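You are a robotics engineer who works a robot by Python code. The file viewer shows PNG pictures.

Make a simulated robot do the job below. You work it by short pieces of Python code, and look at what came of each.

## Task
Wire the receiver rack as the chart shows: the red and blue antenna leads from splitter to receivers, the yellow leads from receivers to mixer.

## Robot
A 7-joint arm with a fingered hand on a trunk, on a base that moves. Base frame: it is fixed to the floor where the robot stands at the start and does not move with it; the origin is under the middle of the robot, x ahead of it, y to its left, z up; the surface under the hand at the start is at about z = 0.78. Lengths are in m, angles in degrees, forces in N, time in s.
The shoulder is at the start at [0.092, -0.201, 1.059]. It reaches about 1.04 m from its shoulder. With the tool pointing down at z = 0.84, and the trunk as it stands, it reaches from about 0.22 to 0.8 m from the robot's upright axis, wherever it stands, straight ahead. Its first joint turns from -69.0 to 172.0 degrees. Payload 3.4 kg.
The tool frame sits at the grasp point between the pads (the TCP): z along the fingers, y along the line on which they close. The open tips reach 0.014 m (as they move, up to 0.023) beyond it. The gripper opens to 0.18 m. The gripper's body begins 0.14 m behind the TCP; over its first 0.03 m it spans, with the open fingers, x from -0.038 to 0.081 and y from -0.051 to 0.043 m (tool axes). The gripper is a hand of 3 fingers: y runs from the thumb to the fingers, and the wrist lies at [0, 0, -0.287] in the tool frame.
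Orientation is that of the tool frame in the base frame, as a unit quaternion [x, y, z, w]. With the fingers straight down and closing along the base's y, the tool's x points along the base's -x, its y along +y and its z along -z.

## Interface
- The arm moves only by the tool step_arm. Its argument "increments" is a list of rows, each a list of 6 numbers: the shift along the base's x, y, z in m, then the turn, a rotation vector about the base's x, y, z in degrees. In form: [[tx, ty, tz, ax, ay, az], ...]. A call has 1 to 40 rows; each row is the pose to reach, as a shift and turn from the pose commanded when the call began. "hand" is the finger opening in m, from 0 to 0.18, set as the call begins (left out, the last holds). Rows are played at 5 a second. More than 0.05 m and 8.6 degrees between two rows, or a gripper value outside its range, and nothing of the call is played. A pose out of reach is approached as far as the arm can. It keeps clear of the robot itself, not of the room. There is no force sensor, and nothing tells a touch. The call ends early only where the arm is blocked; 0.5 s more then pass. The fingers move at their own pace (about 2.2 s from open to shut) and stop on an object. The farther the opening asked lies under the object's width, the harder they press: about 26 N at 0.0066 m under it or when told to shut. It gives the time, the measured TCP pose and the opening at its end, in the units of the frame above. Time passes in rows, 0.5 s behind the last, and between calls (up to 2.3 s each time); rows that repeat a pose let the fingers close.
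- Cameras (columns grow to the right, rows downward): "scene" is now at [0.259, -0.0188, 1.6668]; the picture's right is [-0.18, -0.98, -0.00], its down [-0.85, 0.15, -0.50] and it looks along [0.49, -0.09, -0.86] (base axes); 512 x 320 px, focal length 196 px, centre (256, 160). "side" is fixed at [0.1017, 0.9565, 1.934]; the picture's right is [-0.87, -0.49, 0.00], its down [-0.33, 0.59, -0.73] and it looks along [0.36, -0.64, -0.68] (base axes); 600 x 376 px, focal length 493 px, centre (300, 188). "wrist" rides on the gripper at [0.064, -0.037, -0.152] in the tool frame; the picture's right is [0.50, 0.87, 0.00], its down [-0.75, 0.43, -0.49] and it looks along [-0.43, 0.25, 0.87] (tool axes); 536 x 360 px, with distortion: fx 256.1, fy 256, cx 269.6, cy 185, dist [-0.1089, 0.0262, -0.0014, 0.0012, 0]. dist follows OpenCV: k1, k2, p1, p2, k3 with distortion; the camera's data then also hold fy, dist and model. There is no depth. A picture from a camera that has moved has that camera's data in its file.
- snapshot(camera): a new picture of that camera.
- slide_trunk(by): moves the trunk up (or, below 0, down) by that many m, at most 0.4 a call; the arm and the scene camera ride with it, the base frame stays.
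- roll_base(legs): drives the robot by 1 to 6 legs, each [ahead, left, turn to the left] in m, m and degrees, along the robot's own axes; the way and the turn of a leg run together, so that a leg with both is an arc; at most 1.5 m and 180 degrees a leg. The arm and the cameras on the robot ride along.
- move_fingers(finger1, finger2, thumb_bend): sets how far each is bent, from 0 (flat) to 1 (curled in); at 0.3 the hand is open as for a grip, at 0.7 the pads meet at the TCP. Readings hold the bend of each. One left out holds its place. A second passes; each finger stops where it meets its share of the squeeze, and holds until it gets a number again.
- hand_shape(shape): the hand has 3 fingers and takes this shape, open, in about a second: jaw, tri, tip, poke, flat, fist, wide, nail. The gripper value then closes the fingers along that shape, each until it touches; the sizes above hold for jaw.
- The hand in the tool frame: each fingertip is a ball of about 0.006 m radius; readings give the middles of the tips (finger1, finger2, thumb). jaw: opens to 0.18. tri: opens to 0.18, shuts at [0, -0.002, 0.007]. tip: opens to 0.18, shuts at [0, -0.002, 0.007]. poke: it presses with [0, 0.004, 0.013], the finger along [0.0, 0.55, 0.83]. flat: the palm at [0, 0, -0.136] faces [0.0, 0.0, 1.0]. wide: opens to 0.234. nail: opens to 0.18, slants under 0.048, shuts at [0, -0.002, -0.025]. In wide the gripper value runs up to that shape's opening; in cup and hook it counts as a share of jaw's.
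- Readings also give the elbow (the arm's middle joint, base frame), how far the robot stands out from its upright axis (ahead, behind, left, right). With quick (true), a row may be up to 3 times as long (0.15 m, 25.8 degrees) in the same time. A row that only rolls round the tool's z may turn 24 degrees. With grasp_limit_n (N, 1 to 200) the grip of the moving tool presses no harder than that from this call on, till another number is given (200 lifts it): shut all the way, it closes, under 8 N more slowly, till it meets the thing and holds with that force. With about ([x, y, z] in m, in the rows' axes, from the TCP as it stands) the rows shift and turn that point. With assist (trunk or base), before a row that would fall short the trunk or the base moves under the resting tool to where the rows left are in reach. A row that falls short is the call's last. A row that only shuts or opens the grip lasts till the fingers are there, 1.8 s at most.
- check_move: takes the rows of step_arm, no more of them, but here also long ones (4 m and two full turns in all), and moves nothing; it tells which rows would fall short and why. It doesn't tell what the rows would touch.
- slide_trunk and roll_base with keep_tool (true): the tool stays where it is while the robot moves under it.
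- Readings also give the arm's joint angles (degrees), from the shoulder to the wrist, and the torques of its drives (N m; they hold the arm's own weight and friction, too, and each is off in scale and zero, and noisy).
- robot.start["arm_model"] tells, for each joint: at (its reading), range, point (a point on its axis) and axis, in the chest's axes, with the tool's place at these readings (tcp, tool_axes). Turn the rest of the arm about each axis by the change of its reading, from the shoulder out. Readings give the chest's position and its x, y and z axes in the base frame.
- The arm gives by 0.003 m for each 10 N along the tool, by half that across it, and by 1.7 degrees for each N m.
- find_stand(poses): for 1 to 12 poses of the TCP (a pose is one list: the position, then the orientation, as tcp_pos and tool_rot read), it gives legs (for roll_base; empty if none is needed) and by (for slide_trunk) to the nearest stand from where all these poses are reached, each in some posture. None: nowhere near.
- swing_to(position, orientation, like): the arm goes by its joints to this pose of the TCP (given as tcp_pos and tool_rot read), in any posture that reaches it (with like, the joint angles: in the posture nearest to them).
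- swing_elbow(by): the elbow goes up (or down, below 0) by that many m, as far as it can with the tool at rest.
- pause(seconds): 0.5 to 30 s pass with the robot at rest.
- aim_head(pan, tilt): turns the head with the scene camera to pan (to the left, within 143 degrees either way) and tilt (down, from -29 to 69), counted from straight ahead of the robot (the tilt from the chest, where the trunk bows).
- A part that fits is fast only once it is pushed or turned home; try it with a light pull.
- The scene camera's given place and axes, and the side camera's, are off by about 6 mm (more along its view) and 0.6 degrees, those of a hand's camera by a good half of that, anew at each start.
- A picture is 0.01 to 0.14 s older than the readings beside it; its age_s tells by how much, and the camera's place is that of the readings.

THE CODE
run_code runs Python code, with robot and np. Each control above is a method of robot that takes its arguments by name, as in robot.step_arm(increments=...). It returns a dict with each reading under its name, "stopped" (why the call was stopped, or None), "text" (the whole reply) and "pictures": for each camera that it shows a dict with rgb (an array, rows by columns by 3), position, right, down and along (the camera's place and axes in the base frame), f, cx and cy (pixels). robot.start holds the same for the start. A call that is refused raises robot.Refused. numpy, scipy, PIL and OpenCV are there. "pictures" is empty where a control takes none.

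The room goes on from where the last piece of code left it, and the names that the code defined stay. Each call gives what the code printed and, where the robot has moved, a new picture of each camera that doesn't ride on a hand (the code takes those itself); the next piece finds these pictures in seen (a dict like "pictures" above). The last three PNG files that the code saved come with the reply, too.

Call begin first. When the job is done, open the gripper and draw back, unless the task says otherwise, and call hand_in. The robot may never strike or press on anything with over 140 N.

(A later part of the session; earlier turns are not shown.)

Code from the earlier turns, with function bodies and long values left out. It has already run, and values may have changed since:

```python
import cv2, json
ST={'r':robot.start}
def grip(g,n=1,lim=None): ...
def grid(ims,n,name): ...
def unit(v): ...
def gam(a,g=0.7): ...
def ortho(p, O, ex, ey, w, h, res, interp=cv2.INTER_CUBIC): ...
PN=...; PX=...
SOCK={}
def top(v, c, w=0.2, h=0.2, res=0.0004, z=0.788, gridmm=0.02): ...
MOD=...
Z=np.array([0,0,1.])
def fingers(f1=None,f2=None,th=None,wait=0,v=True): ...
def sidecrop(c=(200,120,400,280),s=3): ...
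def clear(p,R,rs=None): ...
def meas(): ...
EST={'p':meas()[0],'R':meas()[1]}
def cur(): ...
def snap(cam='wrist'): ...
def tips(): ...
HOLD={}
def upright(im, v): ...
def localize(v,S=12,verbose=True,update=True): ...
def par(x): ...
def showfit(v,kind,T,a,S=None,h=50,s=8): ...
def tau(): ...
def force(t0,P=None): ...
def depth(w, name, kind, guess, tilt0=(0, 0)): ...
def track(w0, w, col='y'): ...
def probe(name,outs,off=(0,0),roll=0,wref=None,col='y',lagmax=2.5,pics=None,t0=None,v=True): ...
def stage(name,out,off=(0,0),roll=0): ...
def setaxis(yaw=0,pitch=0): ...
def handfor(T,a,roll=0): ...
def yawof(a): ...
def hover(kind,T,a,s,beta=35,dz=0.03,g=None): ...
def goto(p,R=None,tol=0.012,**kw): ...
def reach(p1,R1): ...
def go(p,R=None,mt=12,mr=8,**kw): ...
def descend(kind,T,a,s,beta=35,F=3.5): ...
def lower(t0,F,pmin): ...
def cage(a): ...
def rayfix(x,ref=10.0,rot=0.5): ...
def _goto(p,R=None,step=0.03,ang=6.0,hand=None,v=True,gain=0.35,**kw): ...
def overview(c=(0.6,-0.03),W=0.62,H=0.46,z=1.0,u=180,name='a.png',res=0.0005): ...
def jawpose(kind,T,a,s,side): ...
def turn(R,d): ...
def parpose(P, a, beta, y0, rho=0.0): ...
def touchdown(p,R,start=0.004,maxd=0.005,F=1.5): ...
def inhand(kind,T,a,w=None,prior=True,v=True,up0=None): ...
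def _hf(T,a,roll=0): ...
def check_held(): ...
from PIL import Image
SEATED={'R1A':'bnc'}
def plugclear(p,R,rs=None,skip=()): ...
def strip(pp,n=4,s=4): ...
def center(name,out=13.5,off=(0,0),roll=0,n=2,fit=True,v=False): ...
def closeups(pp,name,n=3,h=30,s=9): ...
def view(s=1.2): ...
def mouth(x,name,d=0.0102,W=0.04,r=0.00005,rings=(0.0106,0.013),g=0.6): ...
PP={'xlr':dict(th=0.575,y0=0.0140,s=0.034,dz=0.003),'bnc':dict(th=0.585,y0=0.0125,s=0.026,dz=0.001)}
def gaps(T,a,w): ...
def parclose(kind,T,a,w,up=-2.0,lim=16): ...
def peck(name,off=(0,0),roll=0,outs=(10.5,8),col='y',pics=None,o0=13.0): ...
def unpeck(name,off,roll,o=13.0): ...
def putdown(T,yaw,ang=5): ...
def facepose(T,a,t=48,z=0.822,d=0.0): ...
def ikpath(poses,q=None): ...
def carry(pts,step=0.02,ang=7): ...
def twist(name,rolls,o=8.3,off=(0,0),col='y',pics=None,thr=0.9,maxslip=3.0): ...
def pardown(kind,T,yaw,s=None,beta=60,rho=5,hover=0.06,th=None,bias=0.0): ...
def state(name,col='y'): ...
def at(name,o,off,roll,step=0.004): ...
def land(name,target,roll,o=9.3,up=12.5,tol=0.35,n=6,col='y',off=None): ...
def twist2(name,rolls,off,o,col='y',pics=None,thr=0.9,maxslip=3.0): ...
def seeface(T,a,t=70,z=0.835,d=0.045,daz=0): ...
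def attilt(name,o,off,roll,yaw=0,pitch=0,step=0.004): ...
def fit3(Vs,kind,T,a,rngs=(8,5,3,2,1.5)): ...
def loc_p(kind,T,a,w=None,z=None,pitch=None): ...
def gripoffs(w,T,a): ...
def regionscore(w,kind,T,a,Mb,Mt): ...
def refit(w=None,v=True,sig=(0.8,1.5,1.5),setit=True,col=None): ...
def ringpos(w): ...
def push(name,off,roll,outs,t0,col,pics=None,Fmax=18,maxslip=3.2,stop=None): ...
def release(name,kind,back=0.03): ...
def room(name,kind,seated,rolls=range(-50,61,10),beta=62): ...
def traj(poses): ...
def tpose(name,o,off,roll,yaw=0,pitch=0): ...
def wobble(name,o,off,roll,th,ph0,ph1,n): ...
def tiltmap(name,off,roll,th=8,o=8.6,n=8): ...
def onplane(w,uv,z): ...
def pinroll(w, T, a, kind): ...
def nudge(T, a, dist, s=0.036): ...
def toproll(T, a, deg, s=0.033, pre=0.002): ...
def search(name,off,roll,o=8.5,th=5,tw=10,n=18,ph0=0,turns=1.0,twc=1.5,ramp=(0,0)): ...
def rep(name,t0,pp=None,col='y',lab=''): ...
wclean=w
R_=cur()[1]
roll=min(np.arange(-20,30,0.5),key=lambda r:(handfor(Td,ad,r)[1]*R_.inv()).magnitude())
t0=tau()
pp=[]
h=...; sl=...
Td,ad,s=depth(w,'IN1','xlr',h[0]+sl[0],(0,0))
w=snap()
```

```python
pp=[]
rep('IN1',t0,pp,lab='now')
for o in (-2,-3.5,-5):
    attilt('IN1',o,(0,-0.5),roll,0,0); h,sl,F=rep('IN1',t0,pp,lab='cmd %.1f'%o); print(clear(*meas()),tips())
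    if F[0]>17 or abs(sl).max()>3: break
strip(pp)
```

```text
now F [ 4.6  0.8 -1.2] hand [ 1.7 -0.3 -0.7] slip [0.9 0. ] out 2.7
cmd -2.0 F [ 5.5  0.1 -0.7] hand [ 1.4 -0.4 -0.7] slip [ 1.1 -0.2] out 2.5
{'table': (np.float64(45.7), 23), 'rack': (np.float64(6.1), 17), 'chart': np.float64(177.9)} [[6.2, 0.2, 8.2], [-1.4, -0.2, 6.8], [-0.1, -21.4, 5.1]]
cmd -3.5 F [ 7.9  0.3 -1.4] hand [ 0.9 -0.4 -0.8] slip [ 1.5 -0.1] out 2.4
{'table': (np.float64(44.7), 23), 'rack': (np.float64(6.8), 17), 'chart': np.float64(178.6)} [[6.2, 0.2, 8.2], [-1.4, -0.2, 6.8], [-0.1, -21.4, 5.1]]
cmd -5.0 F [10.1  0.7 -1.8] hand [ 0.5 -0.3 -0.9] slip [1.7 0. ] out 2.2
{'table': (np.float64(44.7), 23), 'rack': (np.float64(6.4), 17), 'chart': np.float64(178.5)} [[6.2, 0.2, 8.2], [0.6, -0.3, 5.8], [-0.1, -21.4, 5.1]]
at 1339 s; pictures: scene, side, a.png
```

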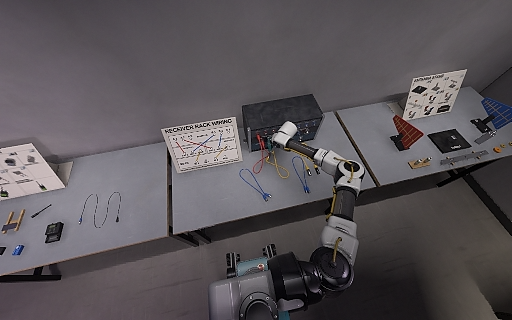

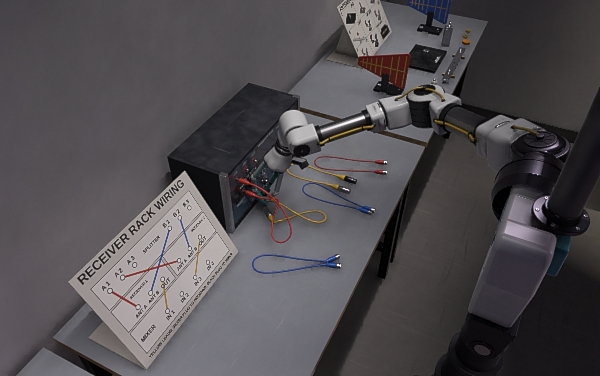

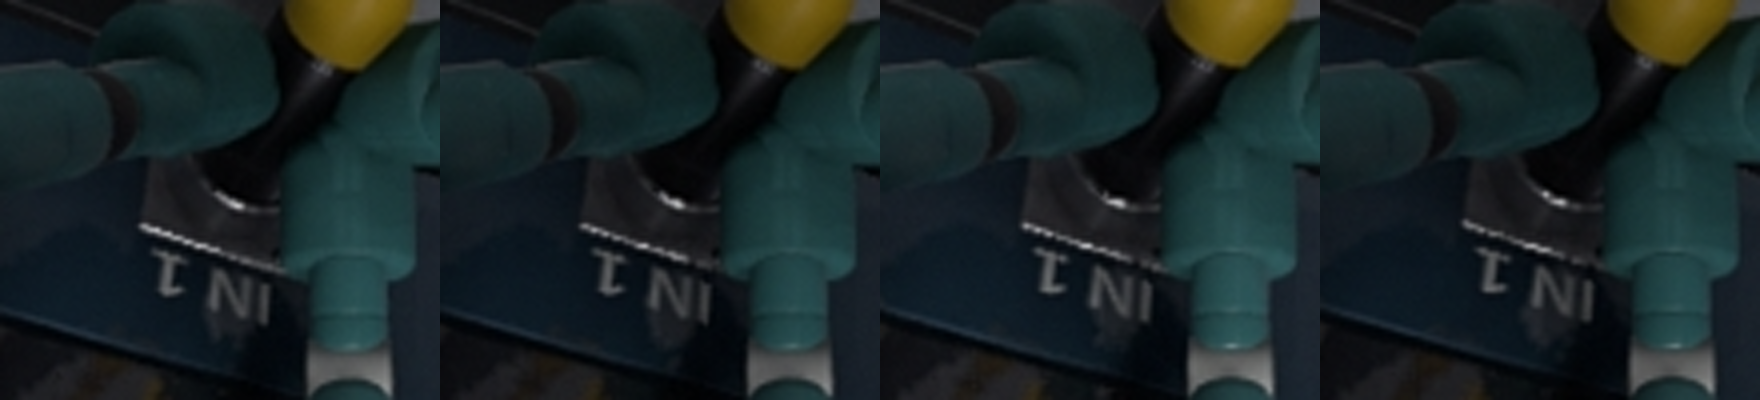

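```python
pp=[]
for o in (-6.5,-8,-9.5):
    attilt('IN1',o,(0,-0.5),roll,0,0); h,sl,F=rep('IN1',t0,pp,lab='cmd %.1f'%o); print(clear(*meas())['rack'],tips())
    if F[0]>16 or not abs(sl).max()<3.2 or h[0]<-3: break
strip(pp)
```

```text
cmd -6.5 F [12.2  0.2 -2.7] hand [-0.3 -0.3 -0.9] slip [ 2.7 -0.2] out 2.4
(np.float64(3.2), 17) [[6.7, -0.3, 8.9], [0.6, -0.3, 5.8], [-0.1, -21.4, 5.1]]
cmd -8.0 F [10.  -0.1 -4.2] hand [-2.9 -0.4  0.4] slip [ 6.1 -0.8] out 3.2
(np.float64(1.0), 17) [[7.8, -0.2, 9.6], [1.7, -1.4, 5.5], [-0.6, -19.8, 4.2]]
at 1340 s; pictures: scene, side, a.png
```

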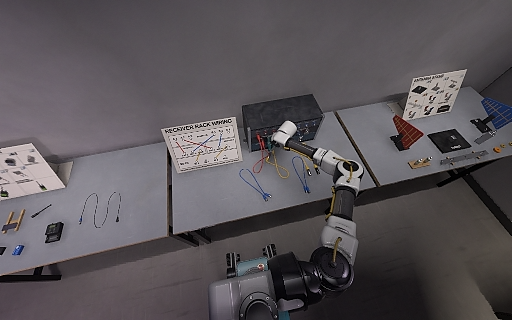

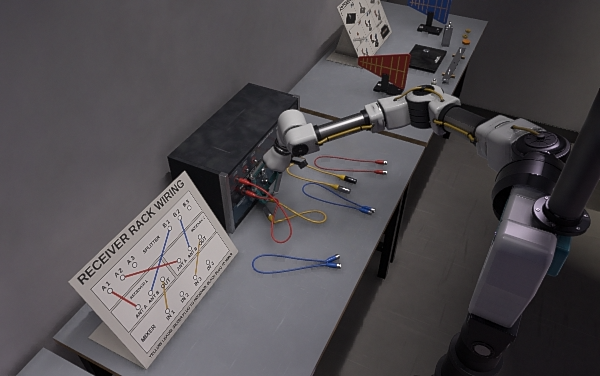

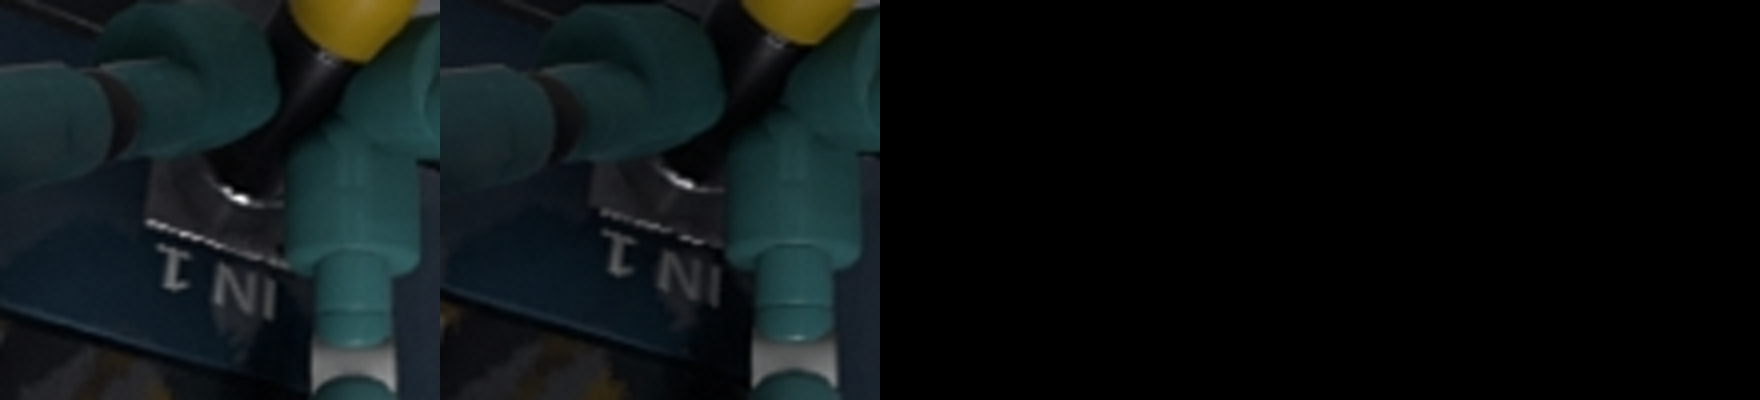

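```python
attilt('IN1',-3.2,(0,0.3),roll,0,0); rep('IN1',t0,None,lab='unloaded')
fingers(0.685,0.685,0.55,wait=0.5)
p,R=cur(); goto(p-PN*0.008,R,step=0.004,v=False)
w=localize(snap(),verbose=False); T,a,s=depth(w,'IN1','xlr',2.5); print(s); gaps(T,a,w)
Image.fromarray(showfit(w,'xlr',T,a,SOCK['IN1'],60,6)).save('b.png')
```

```text
unloaded F [ 1.4 -0.5 -2.3] hand [-3.3 -0.   1.1] slip [ 6.8 -0.5] out 3.5
bend [0.68, 0.69, 0.55] tips mm [[9.1, 5.1, 7.5], [-8.3, 4.6, 4.5], [0.1, -38.6, 5.9]] gap 0.0295 
depth-fit out 2.7 yaw -0.3 pitch 0.1 e 0.27
tips rel. plug (s,right,up): [[39.5, -16.5, 6.5], [21.6, -16.6, 12.7], [30.2, 28.2, 2.3]]
at 1344 s; pictures: scene, side, b.png
```

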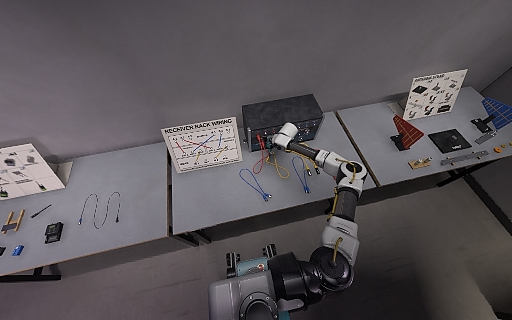

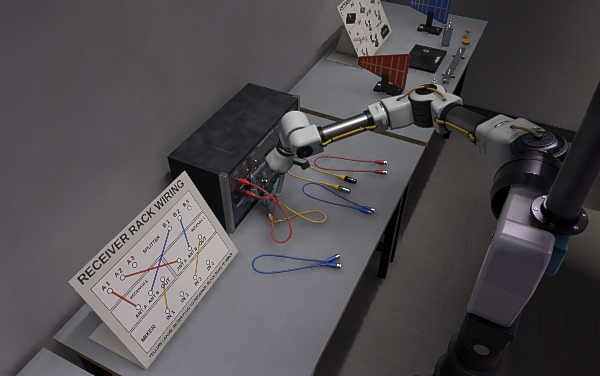

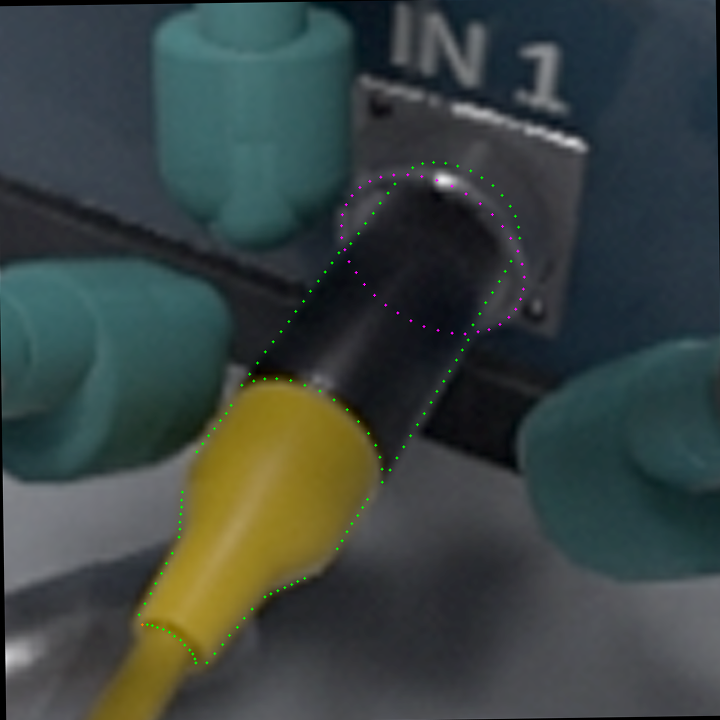

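```python
def regrip_pose(name,kind,out,s,beta,rho):
    c=PP[kind]; T=SOCK[name]-PN*out/1000
    tt=np.array(ST['r']['fingertips']); y0=min(-(tt[:2,1].mean()+tt[2,1])/2,c['y0']+0.001)
    return parpose(T-PN*s,PN,beta,y0,rho)
for b in (50,55,60):
    p,R=regrip_pose('IN1','xlr',2.7,0.036,b,5); print(b,clear(p,R),plugclear(p,R),reach(p,R))
p0,R0=cur(); goto(p0-PN*0.004,R0,step=0.004,v=False)
p,R=regrip_pose('IN1','xlr',2.7,0.036,56,5); print((p-cur()[0])*1000,np.degrees((R*cur()[1].inv()).magnitude()))
go(p,R,step=0.004,ang=3,v=False,mr=3)
fingers(0.70,0.70,0.565,wait=0.6)
w=localize(snap(),verbose=False); T,a,s=depth(w,'IN1','xlr',2.5); print(s); gaps(T,a,w)
Image.fromarray(showfit(w,'xlr',T,a,SOCK['IN1'],60,6)).save('b.png')
```

```text
50 {'table': (np.float64(30.8), 1), 'rack': (np.float64(17.8), 13), 'chart': np.float64(170.6)} {'R1A': (np.float64(14.2), 15), 'A1': (np.float64(56.5), 17)} None
55 {'table': (np.float64(32.1), 1), 'rack': (np.float64(16.0), 13), 'chart': np.float64(170.4)} {'R1A': (np.float64(14.2), 15), 'A1': (np.float64(55.0), 18)} None
60 {'table': (np.float64(33.5), 1), 'rack': (np.float64(14.4), 13), 'chart': np.float64(170.2)} {'R1A': (np.float64(14.2), 15), 'A1': (np.float64(52.8), 18)} None
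[-2.6082  4.1856 -8.8626] 15.386008770746844
bend [0.7, 0.7, 0.56] tips mm [[6.5, 4.4, 7.4], [-6.1, 3.2, 7.7], [-0.1, -37.8, 7.3]] gap 0.0272 
depth-fit out 3.4 yaw 0.3 pitch -0.6 e 0.25
tips rel. plug (s,right,up): [[40.3, -19.0, -1.3], [29.8, -17.1, 5.4], [35.3, 23.4, -1.1]]
at 1349 s; pictures: scene, side, b.png
```

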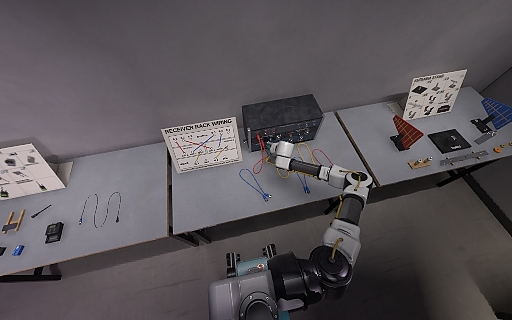

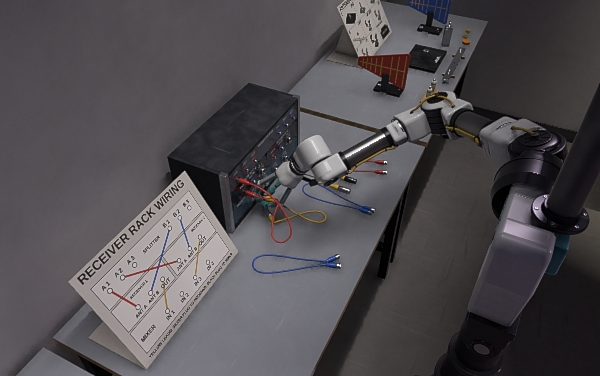

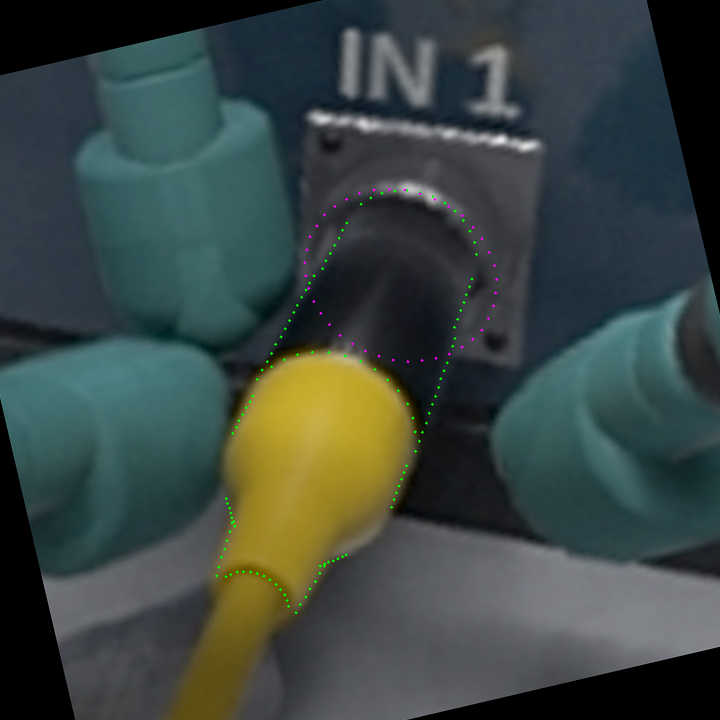

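```python
def reclose(name,kind,T,a,w,up=-1.0,lim=26,guess=2.5):
    global wclean,t0
    g=gaps(T,a,w); rt=unit(np.cross(a,Z)); tt=np.array(ST['r']['fingertips'])*1000
    want=-(MOD[kind]['R']+2.3)-(tt[:2,1].mean()-0.4)
    dl=want-g[:2,1].mean(); dz=-up-(g[:2,2].mean()+g[2,2])/2
    print('shift right %.1f up %.1f'%(dl,dz)); p,R=cur(); goto(p+rt*dl/1000+Z*np.clip(dz,-3,3)/1000,R,gain=0.35,v=False)
    w=localize(snap(),verbose=False); T,a,s=depth(w,name,kind,guess); print(s); gaps(T,a,w); t0=tau()
    grip(0.0,5,lim=lim); print(tips(),'F',force(t0).round(1)); HOLD['kind']=kind; HOLD['up0']=up
    w=localize(snap(),update=False,verbose=False); T,a,s=depth(w,name,kind,guess); print(s); gaps(T,a,w)
    HOLD['T']=w['R'].inv().apply(T-w['tcp']); HOLD['a']=w['R'].inv().apply(a); HOLD['u']=w['R'].inv().apply(Z); wclean=w
    print(HOLD,'hand off cmd',(w['tcp']-cur()[0])*1000)
    return T,a,w
T,a,w=reclose('IN1','xlr',T,a,w)
Image.fromarray(showfit(w,'xlr',T,a,SOCK['IN1'],60,6)).save('b.png')
```

```text
tips rel. plug (s,right,up): [[40.3, -19.0, -1.3], [29.8, -17.1, 5.4], [35.3, 23.4, -1.1]]
shift right 2.9 up 0.5
depth-fit out 3.2 yaw 0.1 pitch -0.5 e 0.29
tips rel. plug (s,right,up): [[40.6, -16.4, -1.1], [30.1, -14.6, 5.6], [35.4, 26.0, -0.9]]
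[[4.5, 1.8, 7.7], [-2.8, 1.1, 6.8], [-0.1, -22.3, 4.9]] F [-1.2 -2.  -0.9]
depth-fit out 3.2 yaw -0.0 pitch -0.5 e 0.28
tips rel. plug (s,right,up): [[37.8, -12.5, -1.0], [32.3, -11.4, 3.7], [35.7, 11.9, 1.8]]
{'kind': 'xlr', 'T': array([-0.028 , -0.0105,  0.0272]), 'a': array([-0.824 ,  0.0027,  0.5666]), 'u': array([-0.5569,  0.0844, -0.8263]), 'up0': -1.0, 'col': 'y'} hand off cmd [ 1.0384 -1.1497 -0.6156]
at 1351 s; pictures: scene, side, b.png
```

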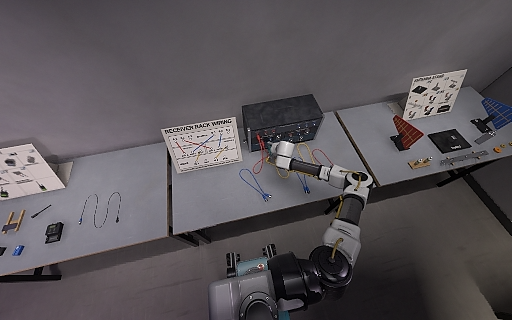

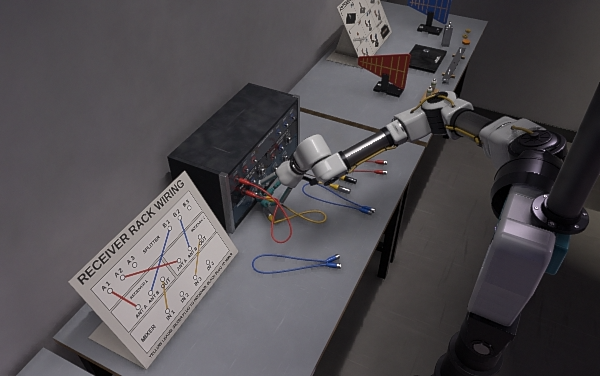

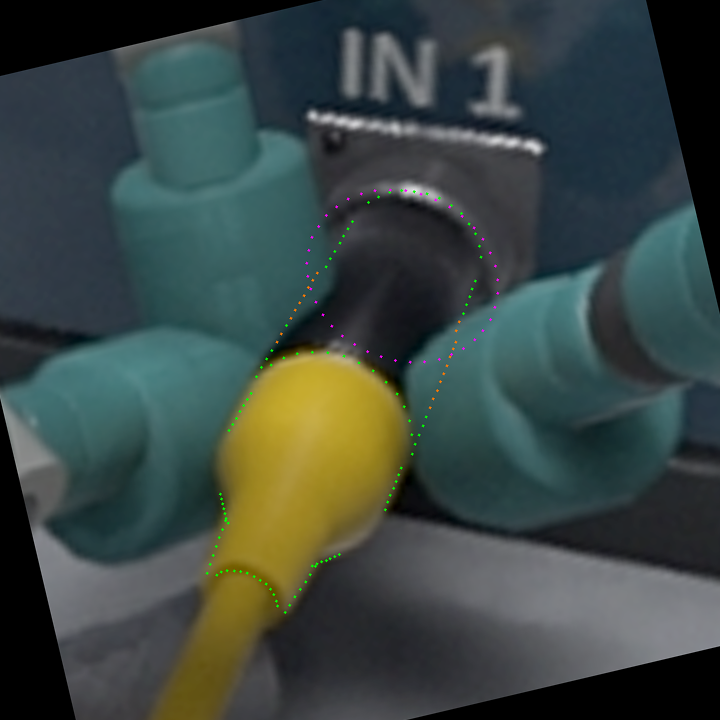

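```python
pp=[]; roll=0; off=(-0.2,0.2)
at('IN1',3.2,off,roll); rep('IN1',t0,pp,lab='start')
log=push('IN1',off,roll,[0,-3,-6,-8.5,-11],t0,'y',pics=pp,Fmax=21,maxslip=3.2,stop=lambda o,out,F: out<0)
print(tips(),clear(*meas()))
strip(pp,3)
```

```text
start F [ 1.3 -1.5 -2.5] hand [3.  0.  0.2] slip [-0.   0.3] out 3.0
cmd 0.0 F [ 6.6 -1.5 -3.3] hand [2.3 0.  0.1] slip [0.2 0.1] out 2.5
cmd -3.0 F [11.5 -1.3 -5.1] hand [ 1.9  0.1 -0.1] slip [1.1 0. ] out 3.0
cmd -6.0 F [17.2 -0.6 -5.6] hand [ 0.9  0.5 -0.3] slip [1.4 0.3] out 2.4
cmd -8.5 F [20.3 -0.5 -6.5] hand [-1.   0.7  0.1] slip [ 3.9 -0.1] out 3.0
[[5.8, 1.6, 8.3], [-0.1, 2.3, 5.7], [0.2, -22.0, 5.4]] {'table': (np.float64(34.8), 1), 'rack': (np.float64(16.9), 13), 'chart': np.float64(177.8)}
at 1354 s; pictures: scene, side, a.png
```

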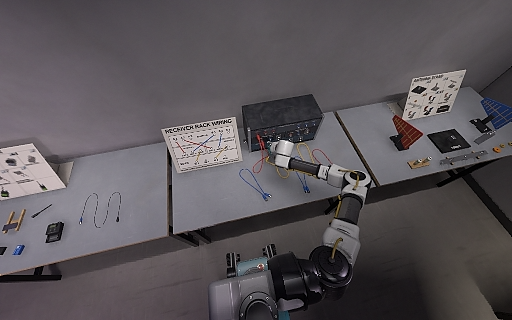

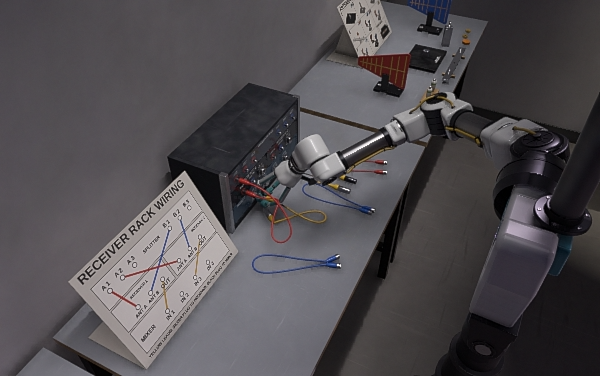

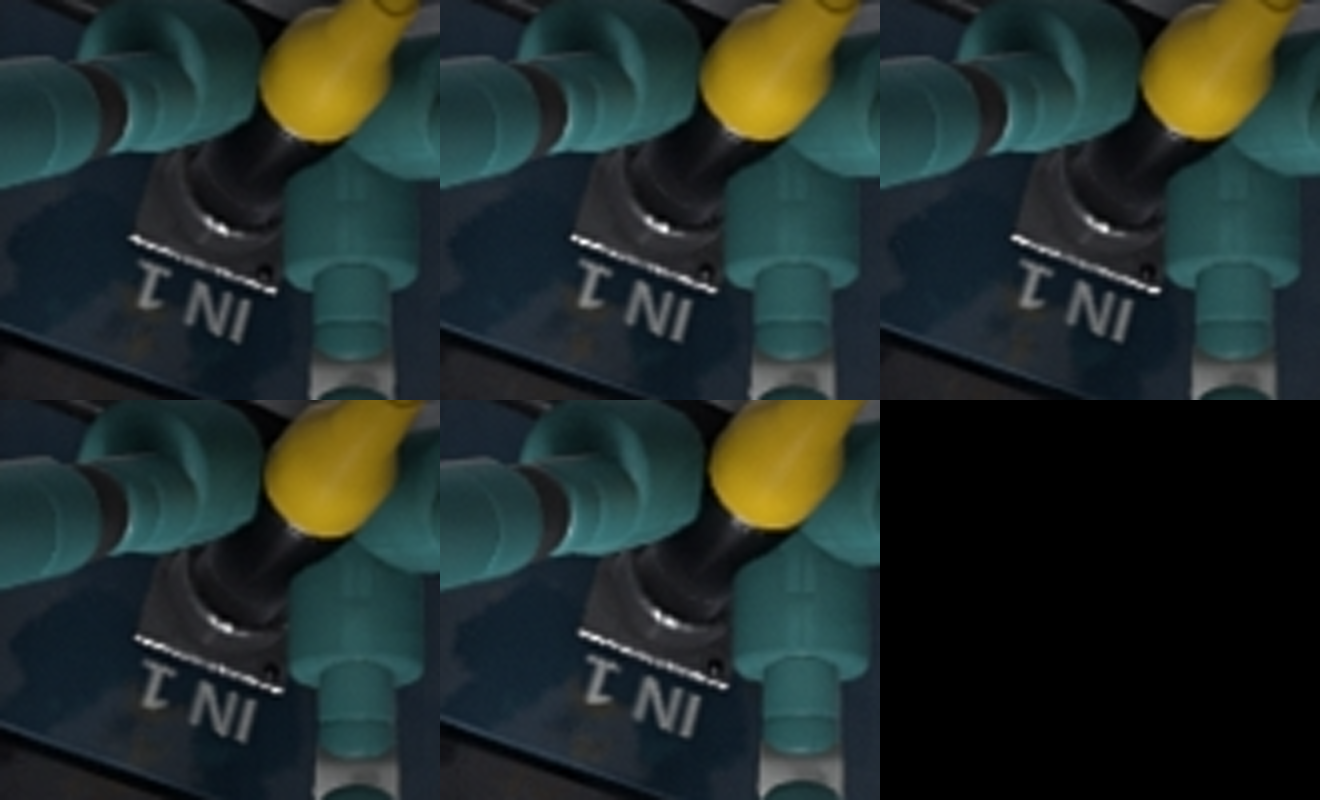

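```python
pp=[]
for o in (-2,0.5):
    at('IN1',o,(0,0.8),0); h,sl,F=rep('IN1',t0,pp,lab='cmd %.1f'%o)
w=localize(snap(),update=False,verbose=False); T,a,s=depth(w,'IN1','xlr',2.5); print(s); gaps(T,a,w)
HOLD['T']=w['R'].inv().apply(T-w['tcp']); HOLD['a']=w['R'].inv().apply(a); wclean=w
for o in (3.5,5,6.5):
    at('IN1',o,(0,0.5),0); h,sl,F=rep('IN1',t0,pp,lab='cmd %.1f'%o)
    if h[0]+sl[0]>4.5: break
strip(pp,3)
```

```text
cmd -2.0 F [ 5.7 -1.2 -2.8] hand [-0.2  0.6  0.4] slip [2.9 0.1] out 2.8
cmd 0.5 F [ 2.7 -1.3 -2.1] hand [0.2 0.5 0.5] slip [2.8 0.1] out 3.0
depth-fit out 3.2 yaw 0.1 pitch -0.4 e 0.29
tips rel. plug (s,right,up): [[35.5, -12.1, -2.1], [32.1, -12.3, 3.5], [32.7, 11.9, 1.6]]
cmd 3.5 F [ 1.9 -0.2 -1.9] hand [3.4 0.2 0.2] slip [-0.2  0.2] out 3.2
cmd 5.0 F [ 0.5  0.2 -2. ] hand [3.6 0.2 0.2] slip [-0.5  0.2] out 3.1
cmd 6.5 F [-4.1  0.1 -1.6] hand [4.  0.2 0.3] slip [-0.7  0.3] out 3.3
at 1356 s; pictures: scene, side, a.png
```

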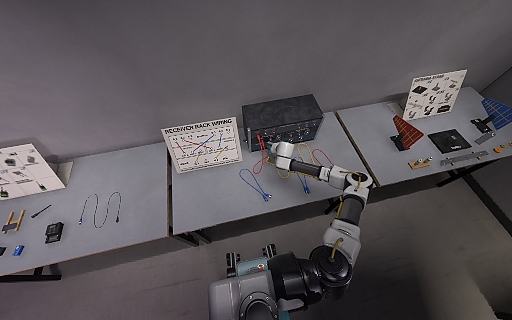

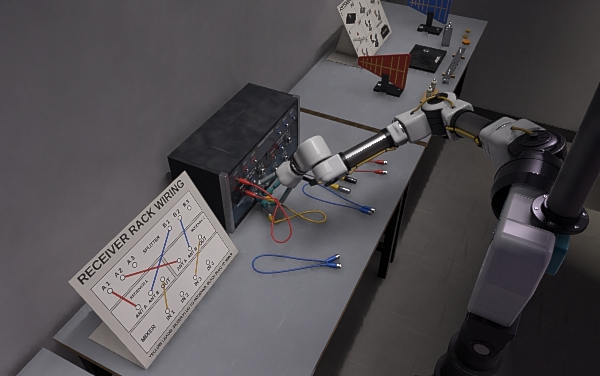

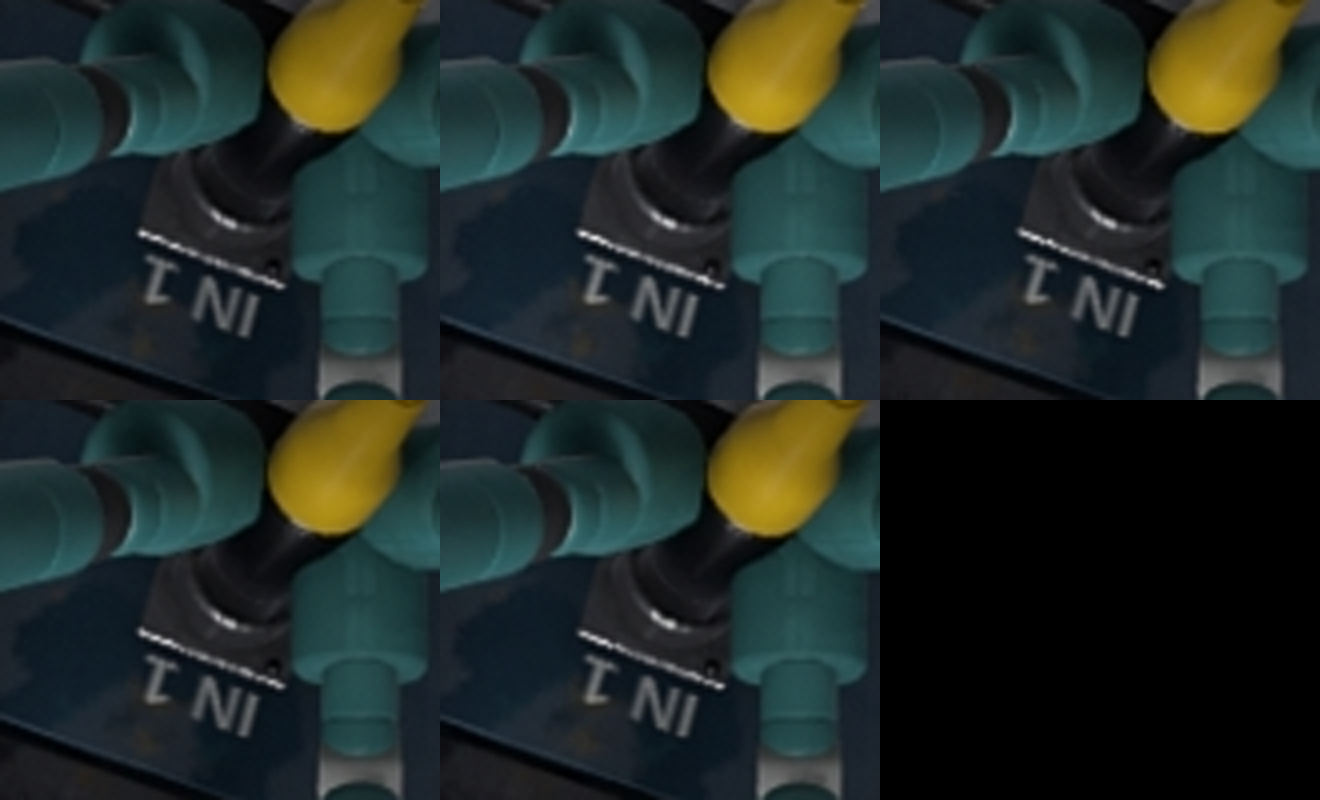

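```python
pp=[]
at('IN1',1,(0.3,1.2),0); rep('IN1',t0,pp,lab='1')
at('IN1',-2.5,(0.5,2.5),0); rep('IN1',t0,pp,lab='-2.5')
at('IN1',-4.5,(0.5,3.2),0); rep('IN1',t0,pp,lab='-4.5')
for r in (7,-7,0):
    at('IN1',-4.5,(0.5,3.2),r); h,sl,F=rep('IN1',t0,pp,lab='roll %d'%r); print(tau()[-1]-t0[-1],np.degrees((meas()[1]*cur()[1].inv()).as_rotvec())@PN)
    if abs(sl).max()>3.2 or h[0]+sl[0]<1: break
print(tips())
strip(pp,3)
```

```text
1 F [ 4.4  0.6 -1.4] hand [3.3 0.3 0.3] slip [-0.1  0.3] out 3.3
-2.5 F [11.8  1.5 -1.9] hand [2.6 0.3 0.4] slip [1.1 0.1] out 3.7
-4.5 F [14.7  1.1 -2.4] hand [2.3 0.2 0.4] slip [ 1.3 -0.2] out 3.6
roll 7 F [14.5  0.1 -1.9] hand [1.2 1.2 0.6] slip [2.9 0.8] out 4.1
-0.08 -0.4030831524596147
roll -7 F [14.1  1.9 -1.7] hand [0.7 0.2 1.7] slip [ 3.9 -0.9] out 4.6
-0.24000000000000002 0.44185512150847384
[[7.4, 1.1, 8.8], [2.6, 1.7, 5.3], [-0.2, -22.0, 3.7]]
at 1360 s; pictures: scene, side, a.png
```

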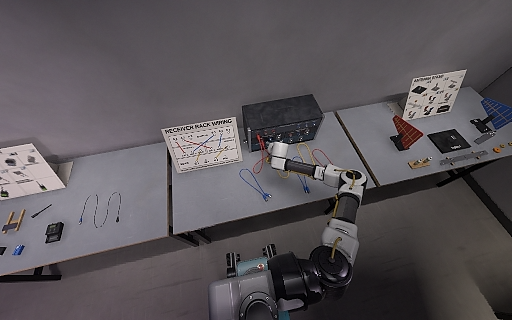

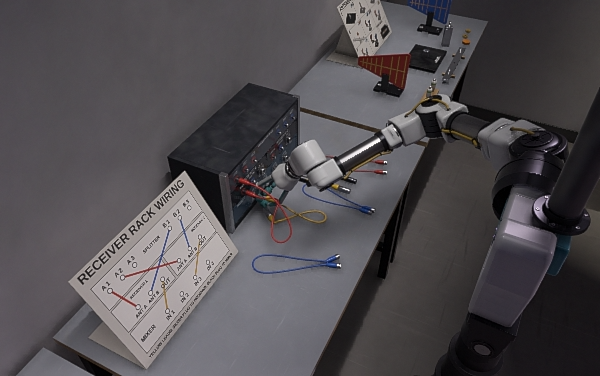

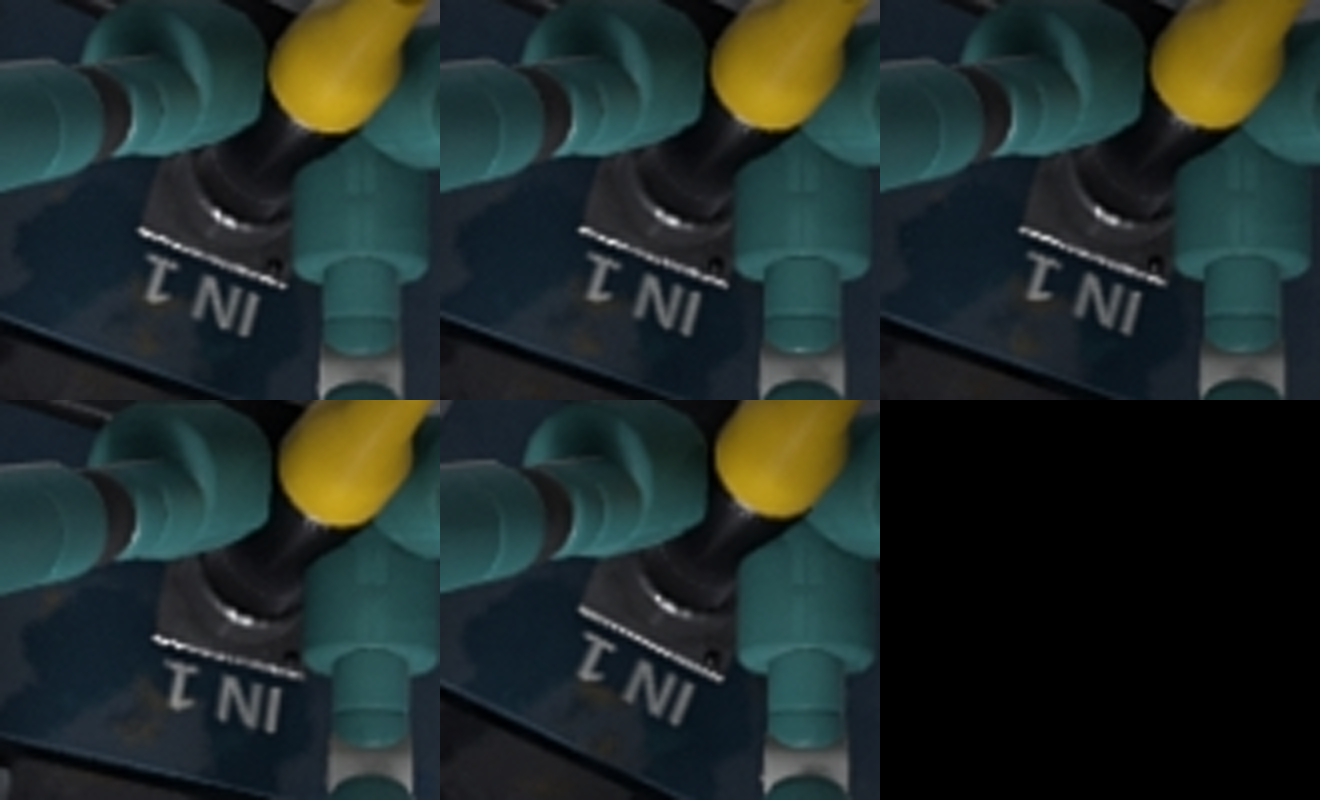

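```python
at('IN1',0.5,(0.3,1.5),0)
fingers(0.685,0.685,0.55,wait=0.5)
p,R=cur(); goto(p-R.apply([0,0,1])*0.012,R,step=0.006,v=False)
w1=localize(snap(),verbose=False); T,a,s=depth(w1,'IN1','xlr',2.5); print(s)
print({k:v.round(4).tolist() for k,v in SOCK.items()})
Image.fromarray(gam(upright(cv2.resize(w1['rgb'],None,fx=2.5,fy=2.5,interpolation=cv2.INTER_CUBIC),w1),0.6)).save('a.png')
```

```text
bend [0.68, 0.68, 0.55] tips mm [[9.3, 6.0, 6.8], [-9.3, 5.8, 7.1], [-0.3, -40.4, 7.4]] gap 0.0314 
depth-fit out 2.3 yaw -0.3 pitch 0.3 e 0.23
{'A1': [0.7908, 0.0918, 0.9631], 'A2': [0.7931, 0.0419, 0.9631], 'B1': [0.8027, -0.1679, 0.9633], 'B2': [0.8049, -0.2179, 0.9634], 'R1A': [0.7922, 0.0619, 0.8891], 'R1B': [0.7947, 0.0069, 0.8892], 'R1O': [0.7972, -0.048, 0.8892], 'R2A': [0.8008, -0.1279, 0.8894], 'R2B': [0.8033, -0.1829, 0.8894], 'R2O': [0.8058, -0.2378, 0.8894], 'IN1': [0.7949, 0.0019, 0.8258], 'IN3': [0.8013, -0.1379, 0.8258]}
at 1364 s; pictures: scene, side, a.png
```

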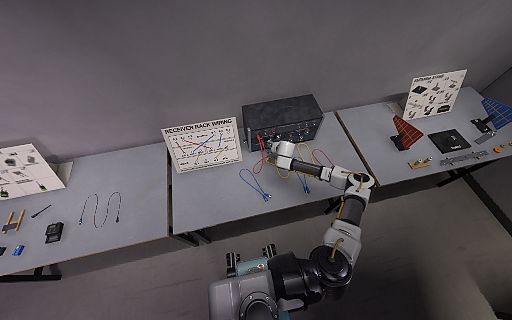

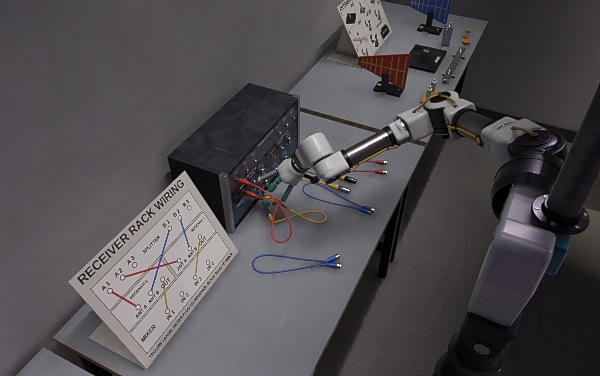

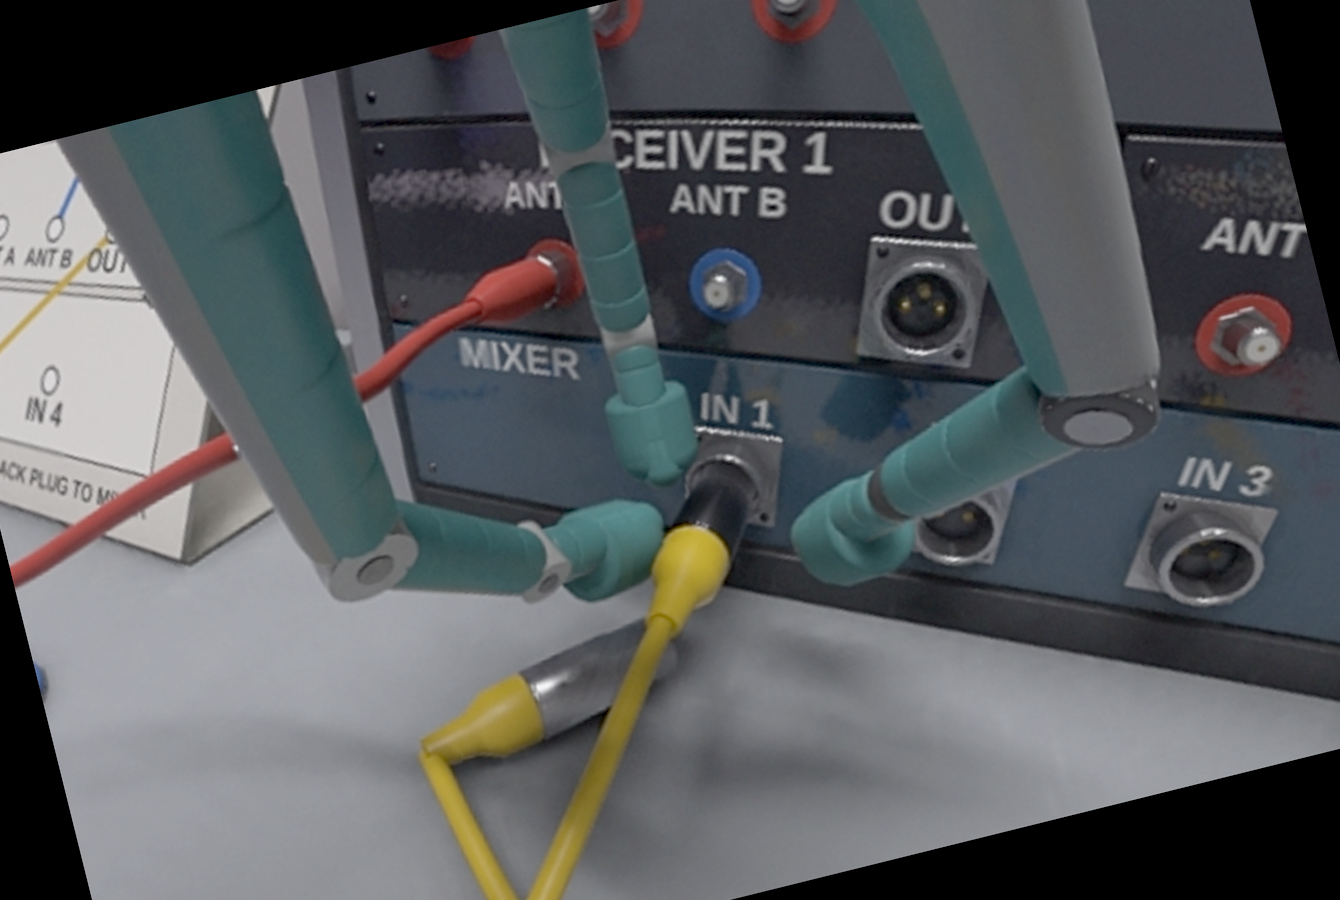

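```python
ims=[]
for nm in ('IN3','R1O'):
  for d in (0.0,0.002,0.004,0.006):
    r_=0.0001; im=gam(ortho(w1,SOCK[nm]-PN*d,PX,-Z,0.034,0.034,r_),0.5).copy(); n=im.shape[0]
    for k in (-90,0,90): cv2.circle(im,(int(n/2+45*np.sin(np.radians(k))),int(n/2-45*np.cos(np.radians(k)))),3,(0,255,0),-1)
    cv2.putText(im,'%s %.0f'%(nm,d*1000),(5,15),0,0.5,(255,255,255),1); ims.append(im)
grid(ims,4,'a.png')
```

```text
at 1364 s; pictures: a.png
```

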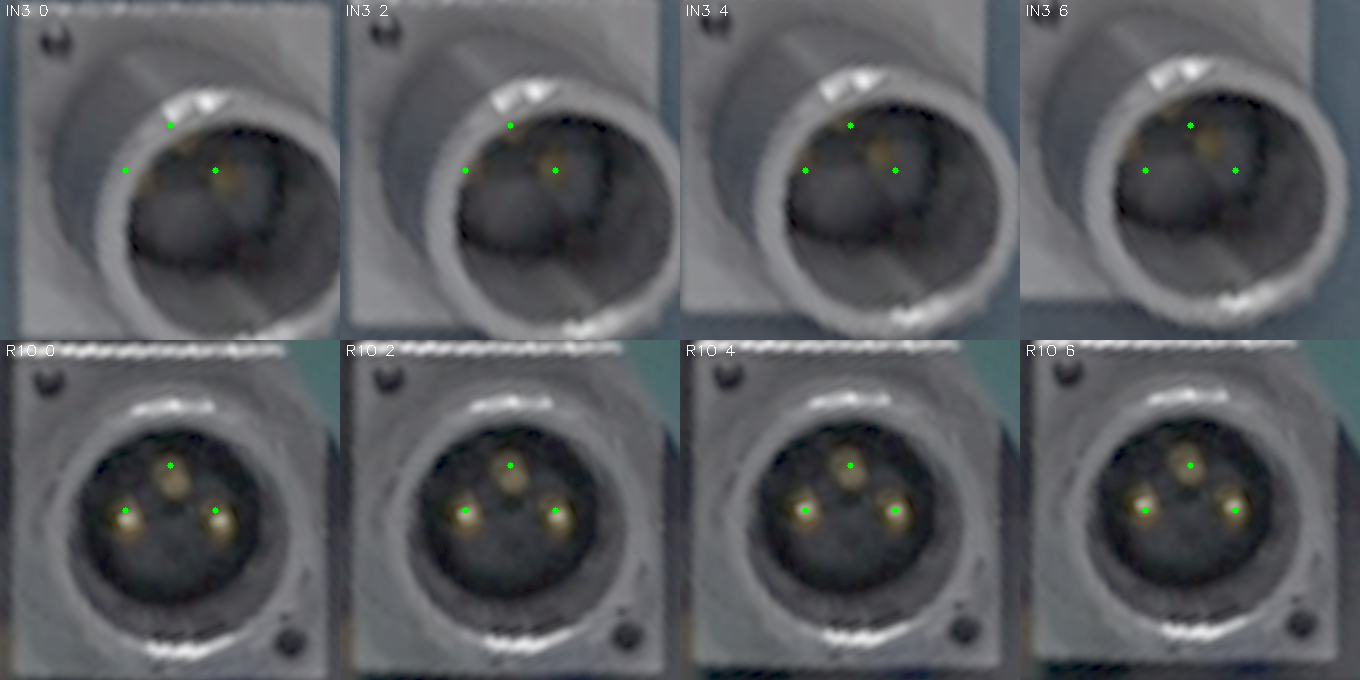

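```python
fingers(0.70,0.70,0.565,wait=0.6)
p,R=regrip_pose('IN1','xlr',2.3,0.035,56,5); go(p,R,step=0.004,ang=3,v=False,mr=3)
w=localize(snap(),verbose=False); T,a,s=depth(w,'IN1','xlr',2.5); print(s)
T,a,w=reclose('IN1','xlr',T,a,w,lim=20)
pp=[]
for o in (3,5,6.5,8):
    at('IN1',o,(0,0.3),0); h,sl,F=rep('IN1',t0,pp,lab='cmd %.1f'%o)
    if h[0]+sl[0]>4.5: break
```

```text
bend [0.7, 0.7, 0.56] tips mm [[5.6, 3.4, 6.9], [-5.8, 3.4, 7.2], [0.2, -37.7, 6.8]] gap 0.0266 
depth-fit out 2.9 yaw 0.4 pitch -0.2 e 0.23
tips rel. plug (s,right,up): [[38.9, -18.9, -1.4], [29.2, -17.9, 5.3], [34.8, 22.4, -1.8]]
shift right 3.8 up 0.9
depth-fit out 2.9 yaw -0.0 pitch -0.3 e 0.31
tips rel. plug (s,right,up): [[38.7, -15.6, -0.9], [28.9, -14.6, 5.7], [34.2, 25.6, -1.4]]
[[3.7, 1.9, 6.5], [-2.7, 1.0, 6.8], [0.2, -24.1, 6.9]] F [-4.8 -1.   2.9]
depth-fit out 3.1 yaw 0.1 pitch -0.5 e 0.27
tips rel. plug (s,right,up): [[36.5, -12.9, 0.1], [31.0, -11.8, 3.3], [33.3, 13.1, -0.5]]
{'kind': 'xlr', 'T': array([-0.0271, -0.011 ,  0.026 ]), 'a': array([-0.825 , -0.0005,  0.5652]), 'u': array([-0.5566,  0.0848, -0.8264]), 'up0': -1.0, 'col': 'y'} hand off cmd [ 0.6834 -1.0004 -0.2828]
cmd 3.0 F [-4.5 -0.5  4. ] hand [3.  0.1 0.5] slip [0.1 0.2] out 3.1
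cmd 5.0 F [-6.8 -1.3  3.4] hand [ 3.6 -0.2  0.8] slip [ 0.  -0.1] out 3.6
cmd 6.5 F [-8.  -0.8  3.6] hand [ 3.7 -0.1  0.9] slip [-0. -0.] out 3.7
cmd 8.0 F [-11.1  -0.8   4.5] hand [ 4.  -0.   0.9] slip [-0.1  0.1] out 3.9
at 1371 s; pictures: scene, side
```

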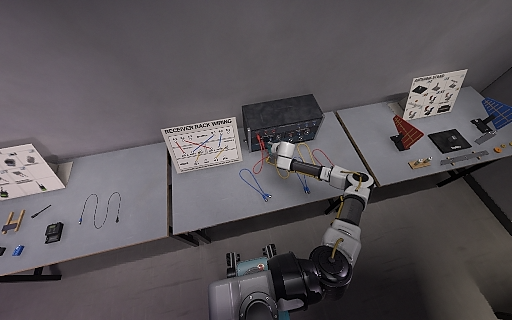

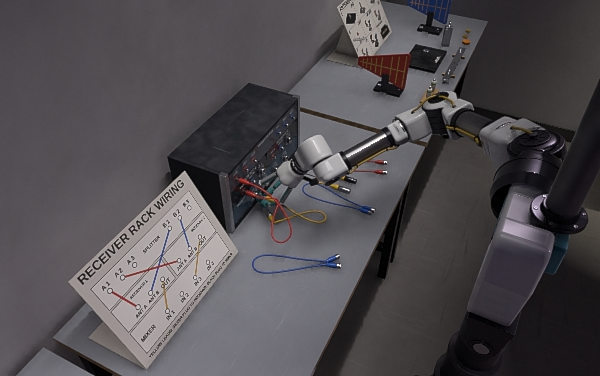

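```python
for o in (3,-1.5,2.8):
    at('IN1',o,(0,0.3),0); h,sl,F=rep('IN1',t0,None,lab='cmd %.1f'%o)
w=release('IN1','xlr'); print(SEATED)
p,R=cur(); goto(p-PN*0.03+Z*0.02,R,step=0.01,v=False)
w=localize(snap(),verbose=False)
Image.fromarray(top(w,(0.66,0.0),0.3,0.26,0.0003,gridmm=0.02)).save('a.png')
```

```text
cmd 3.0 F [-3.5 -0.7  2.1] hand [ 3.4 -0.1  0.8] slip [0.  0.1] out 3.5
cmd -1.5 F [ 5.8 -0.7 -0.1] hand [2.  0.1 0.7] slip [ 1.4 -0.2] out 3.4
cmd 2.8 F [-2.2 -0.8  3. ] hand [ 2.8 -0.2  1.1] slip [ 0.8 -0.5] out 3.6
bend [0.68, 0.68, 0.54] tips mm [[10.0, 6.2, 8.0], [-9.1, 4.4, 7.3], [0.0, -42.7, 6.7]] gap 0.0342 
IN1 depth-fit out 2.5 yaw -0.2 pitch 0.0 e 0.27
{'R1A': 'bnc', 'A1': 'bnc', 'IN1': 'xlr'}
at 1378 s; pictures: scene, side, b.png, a.png
```

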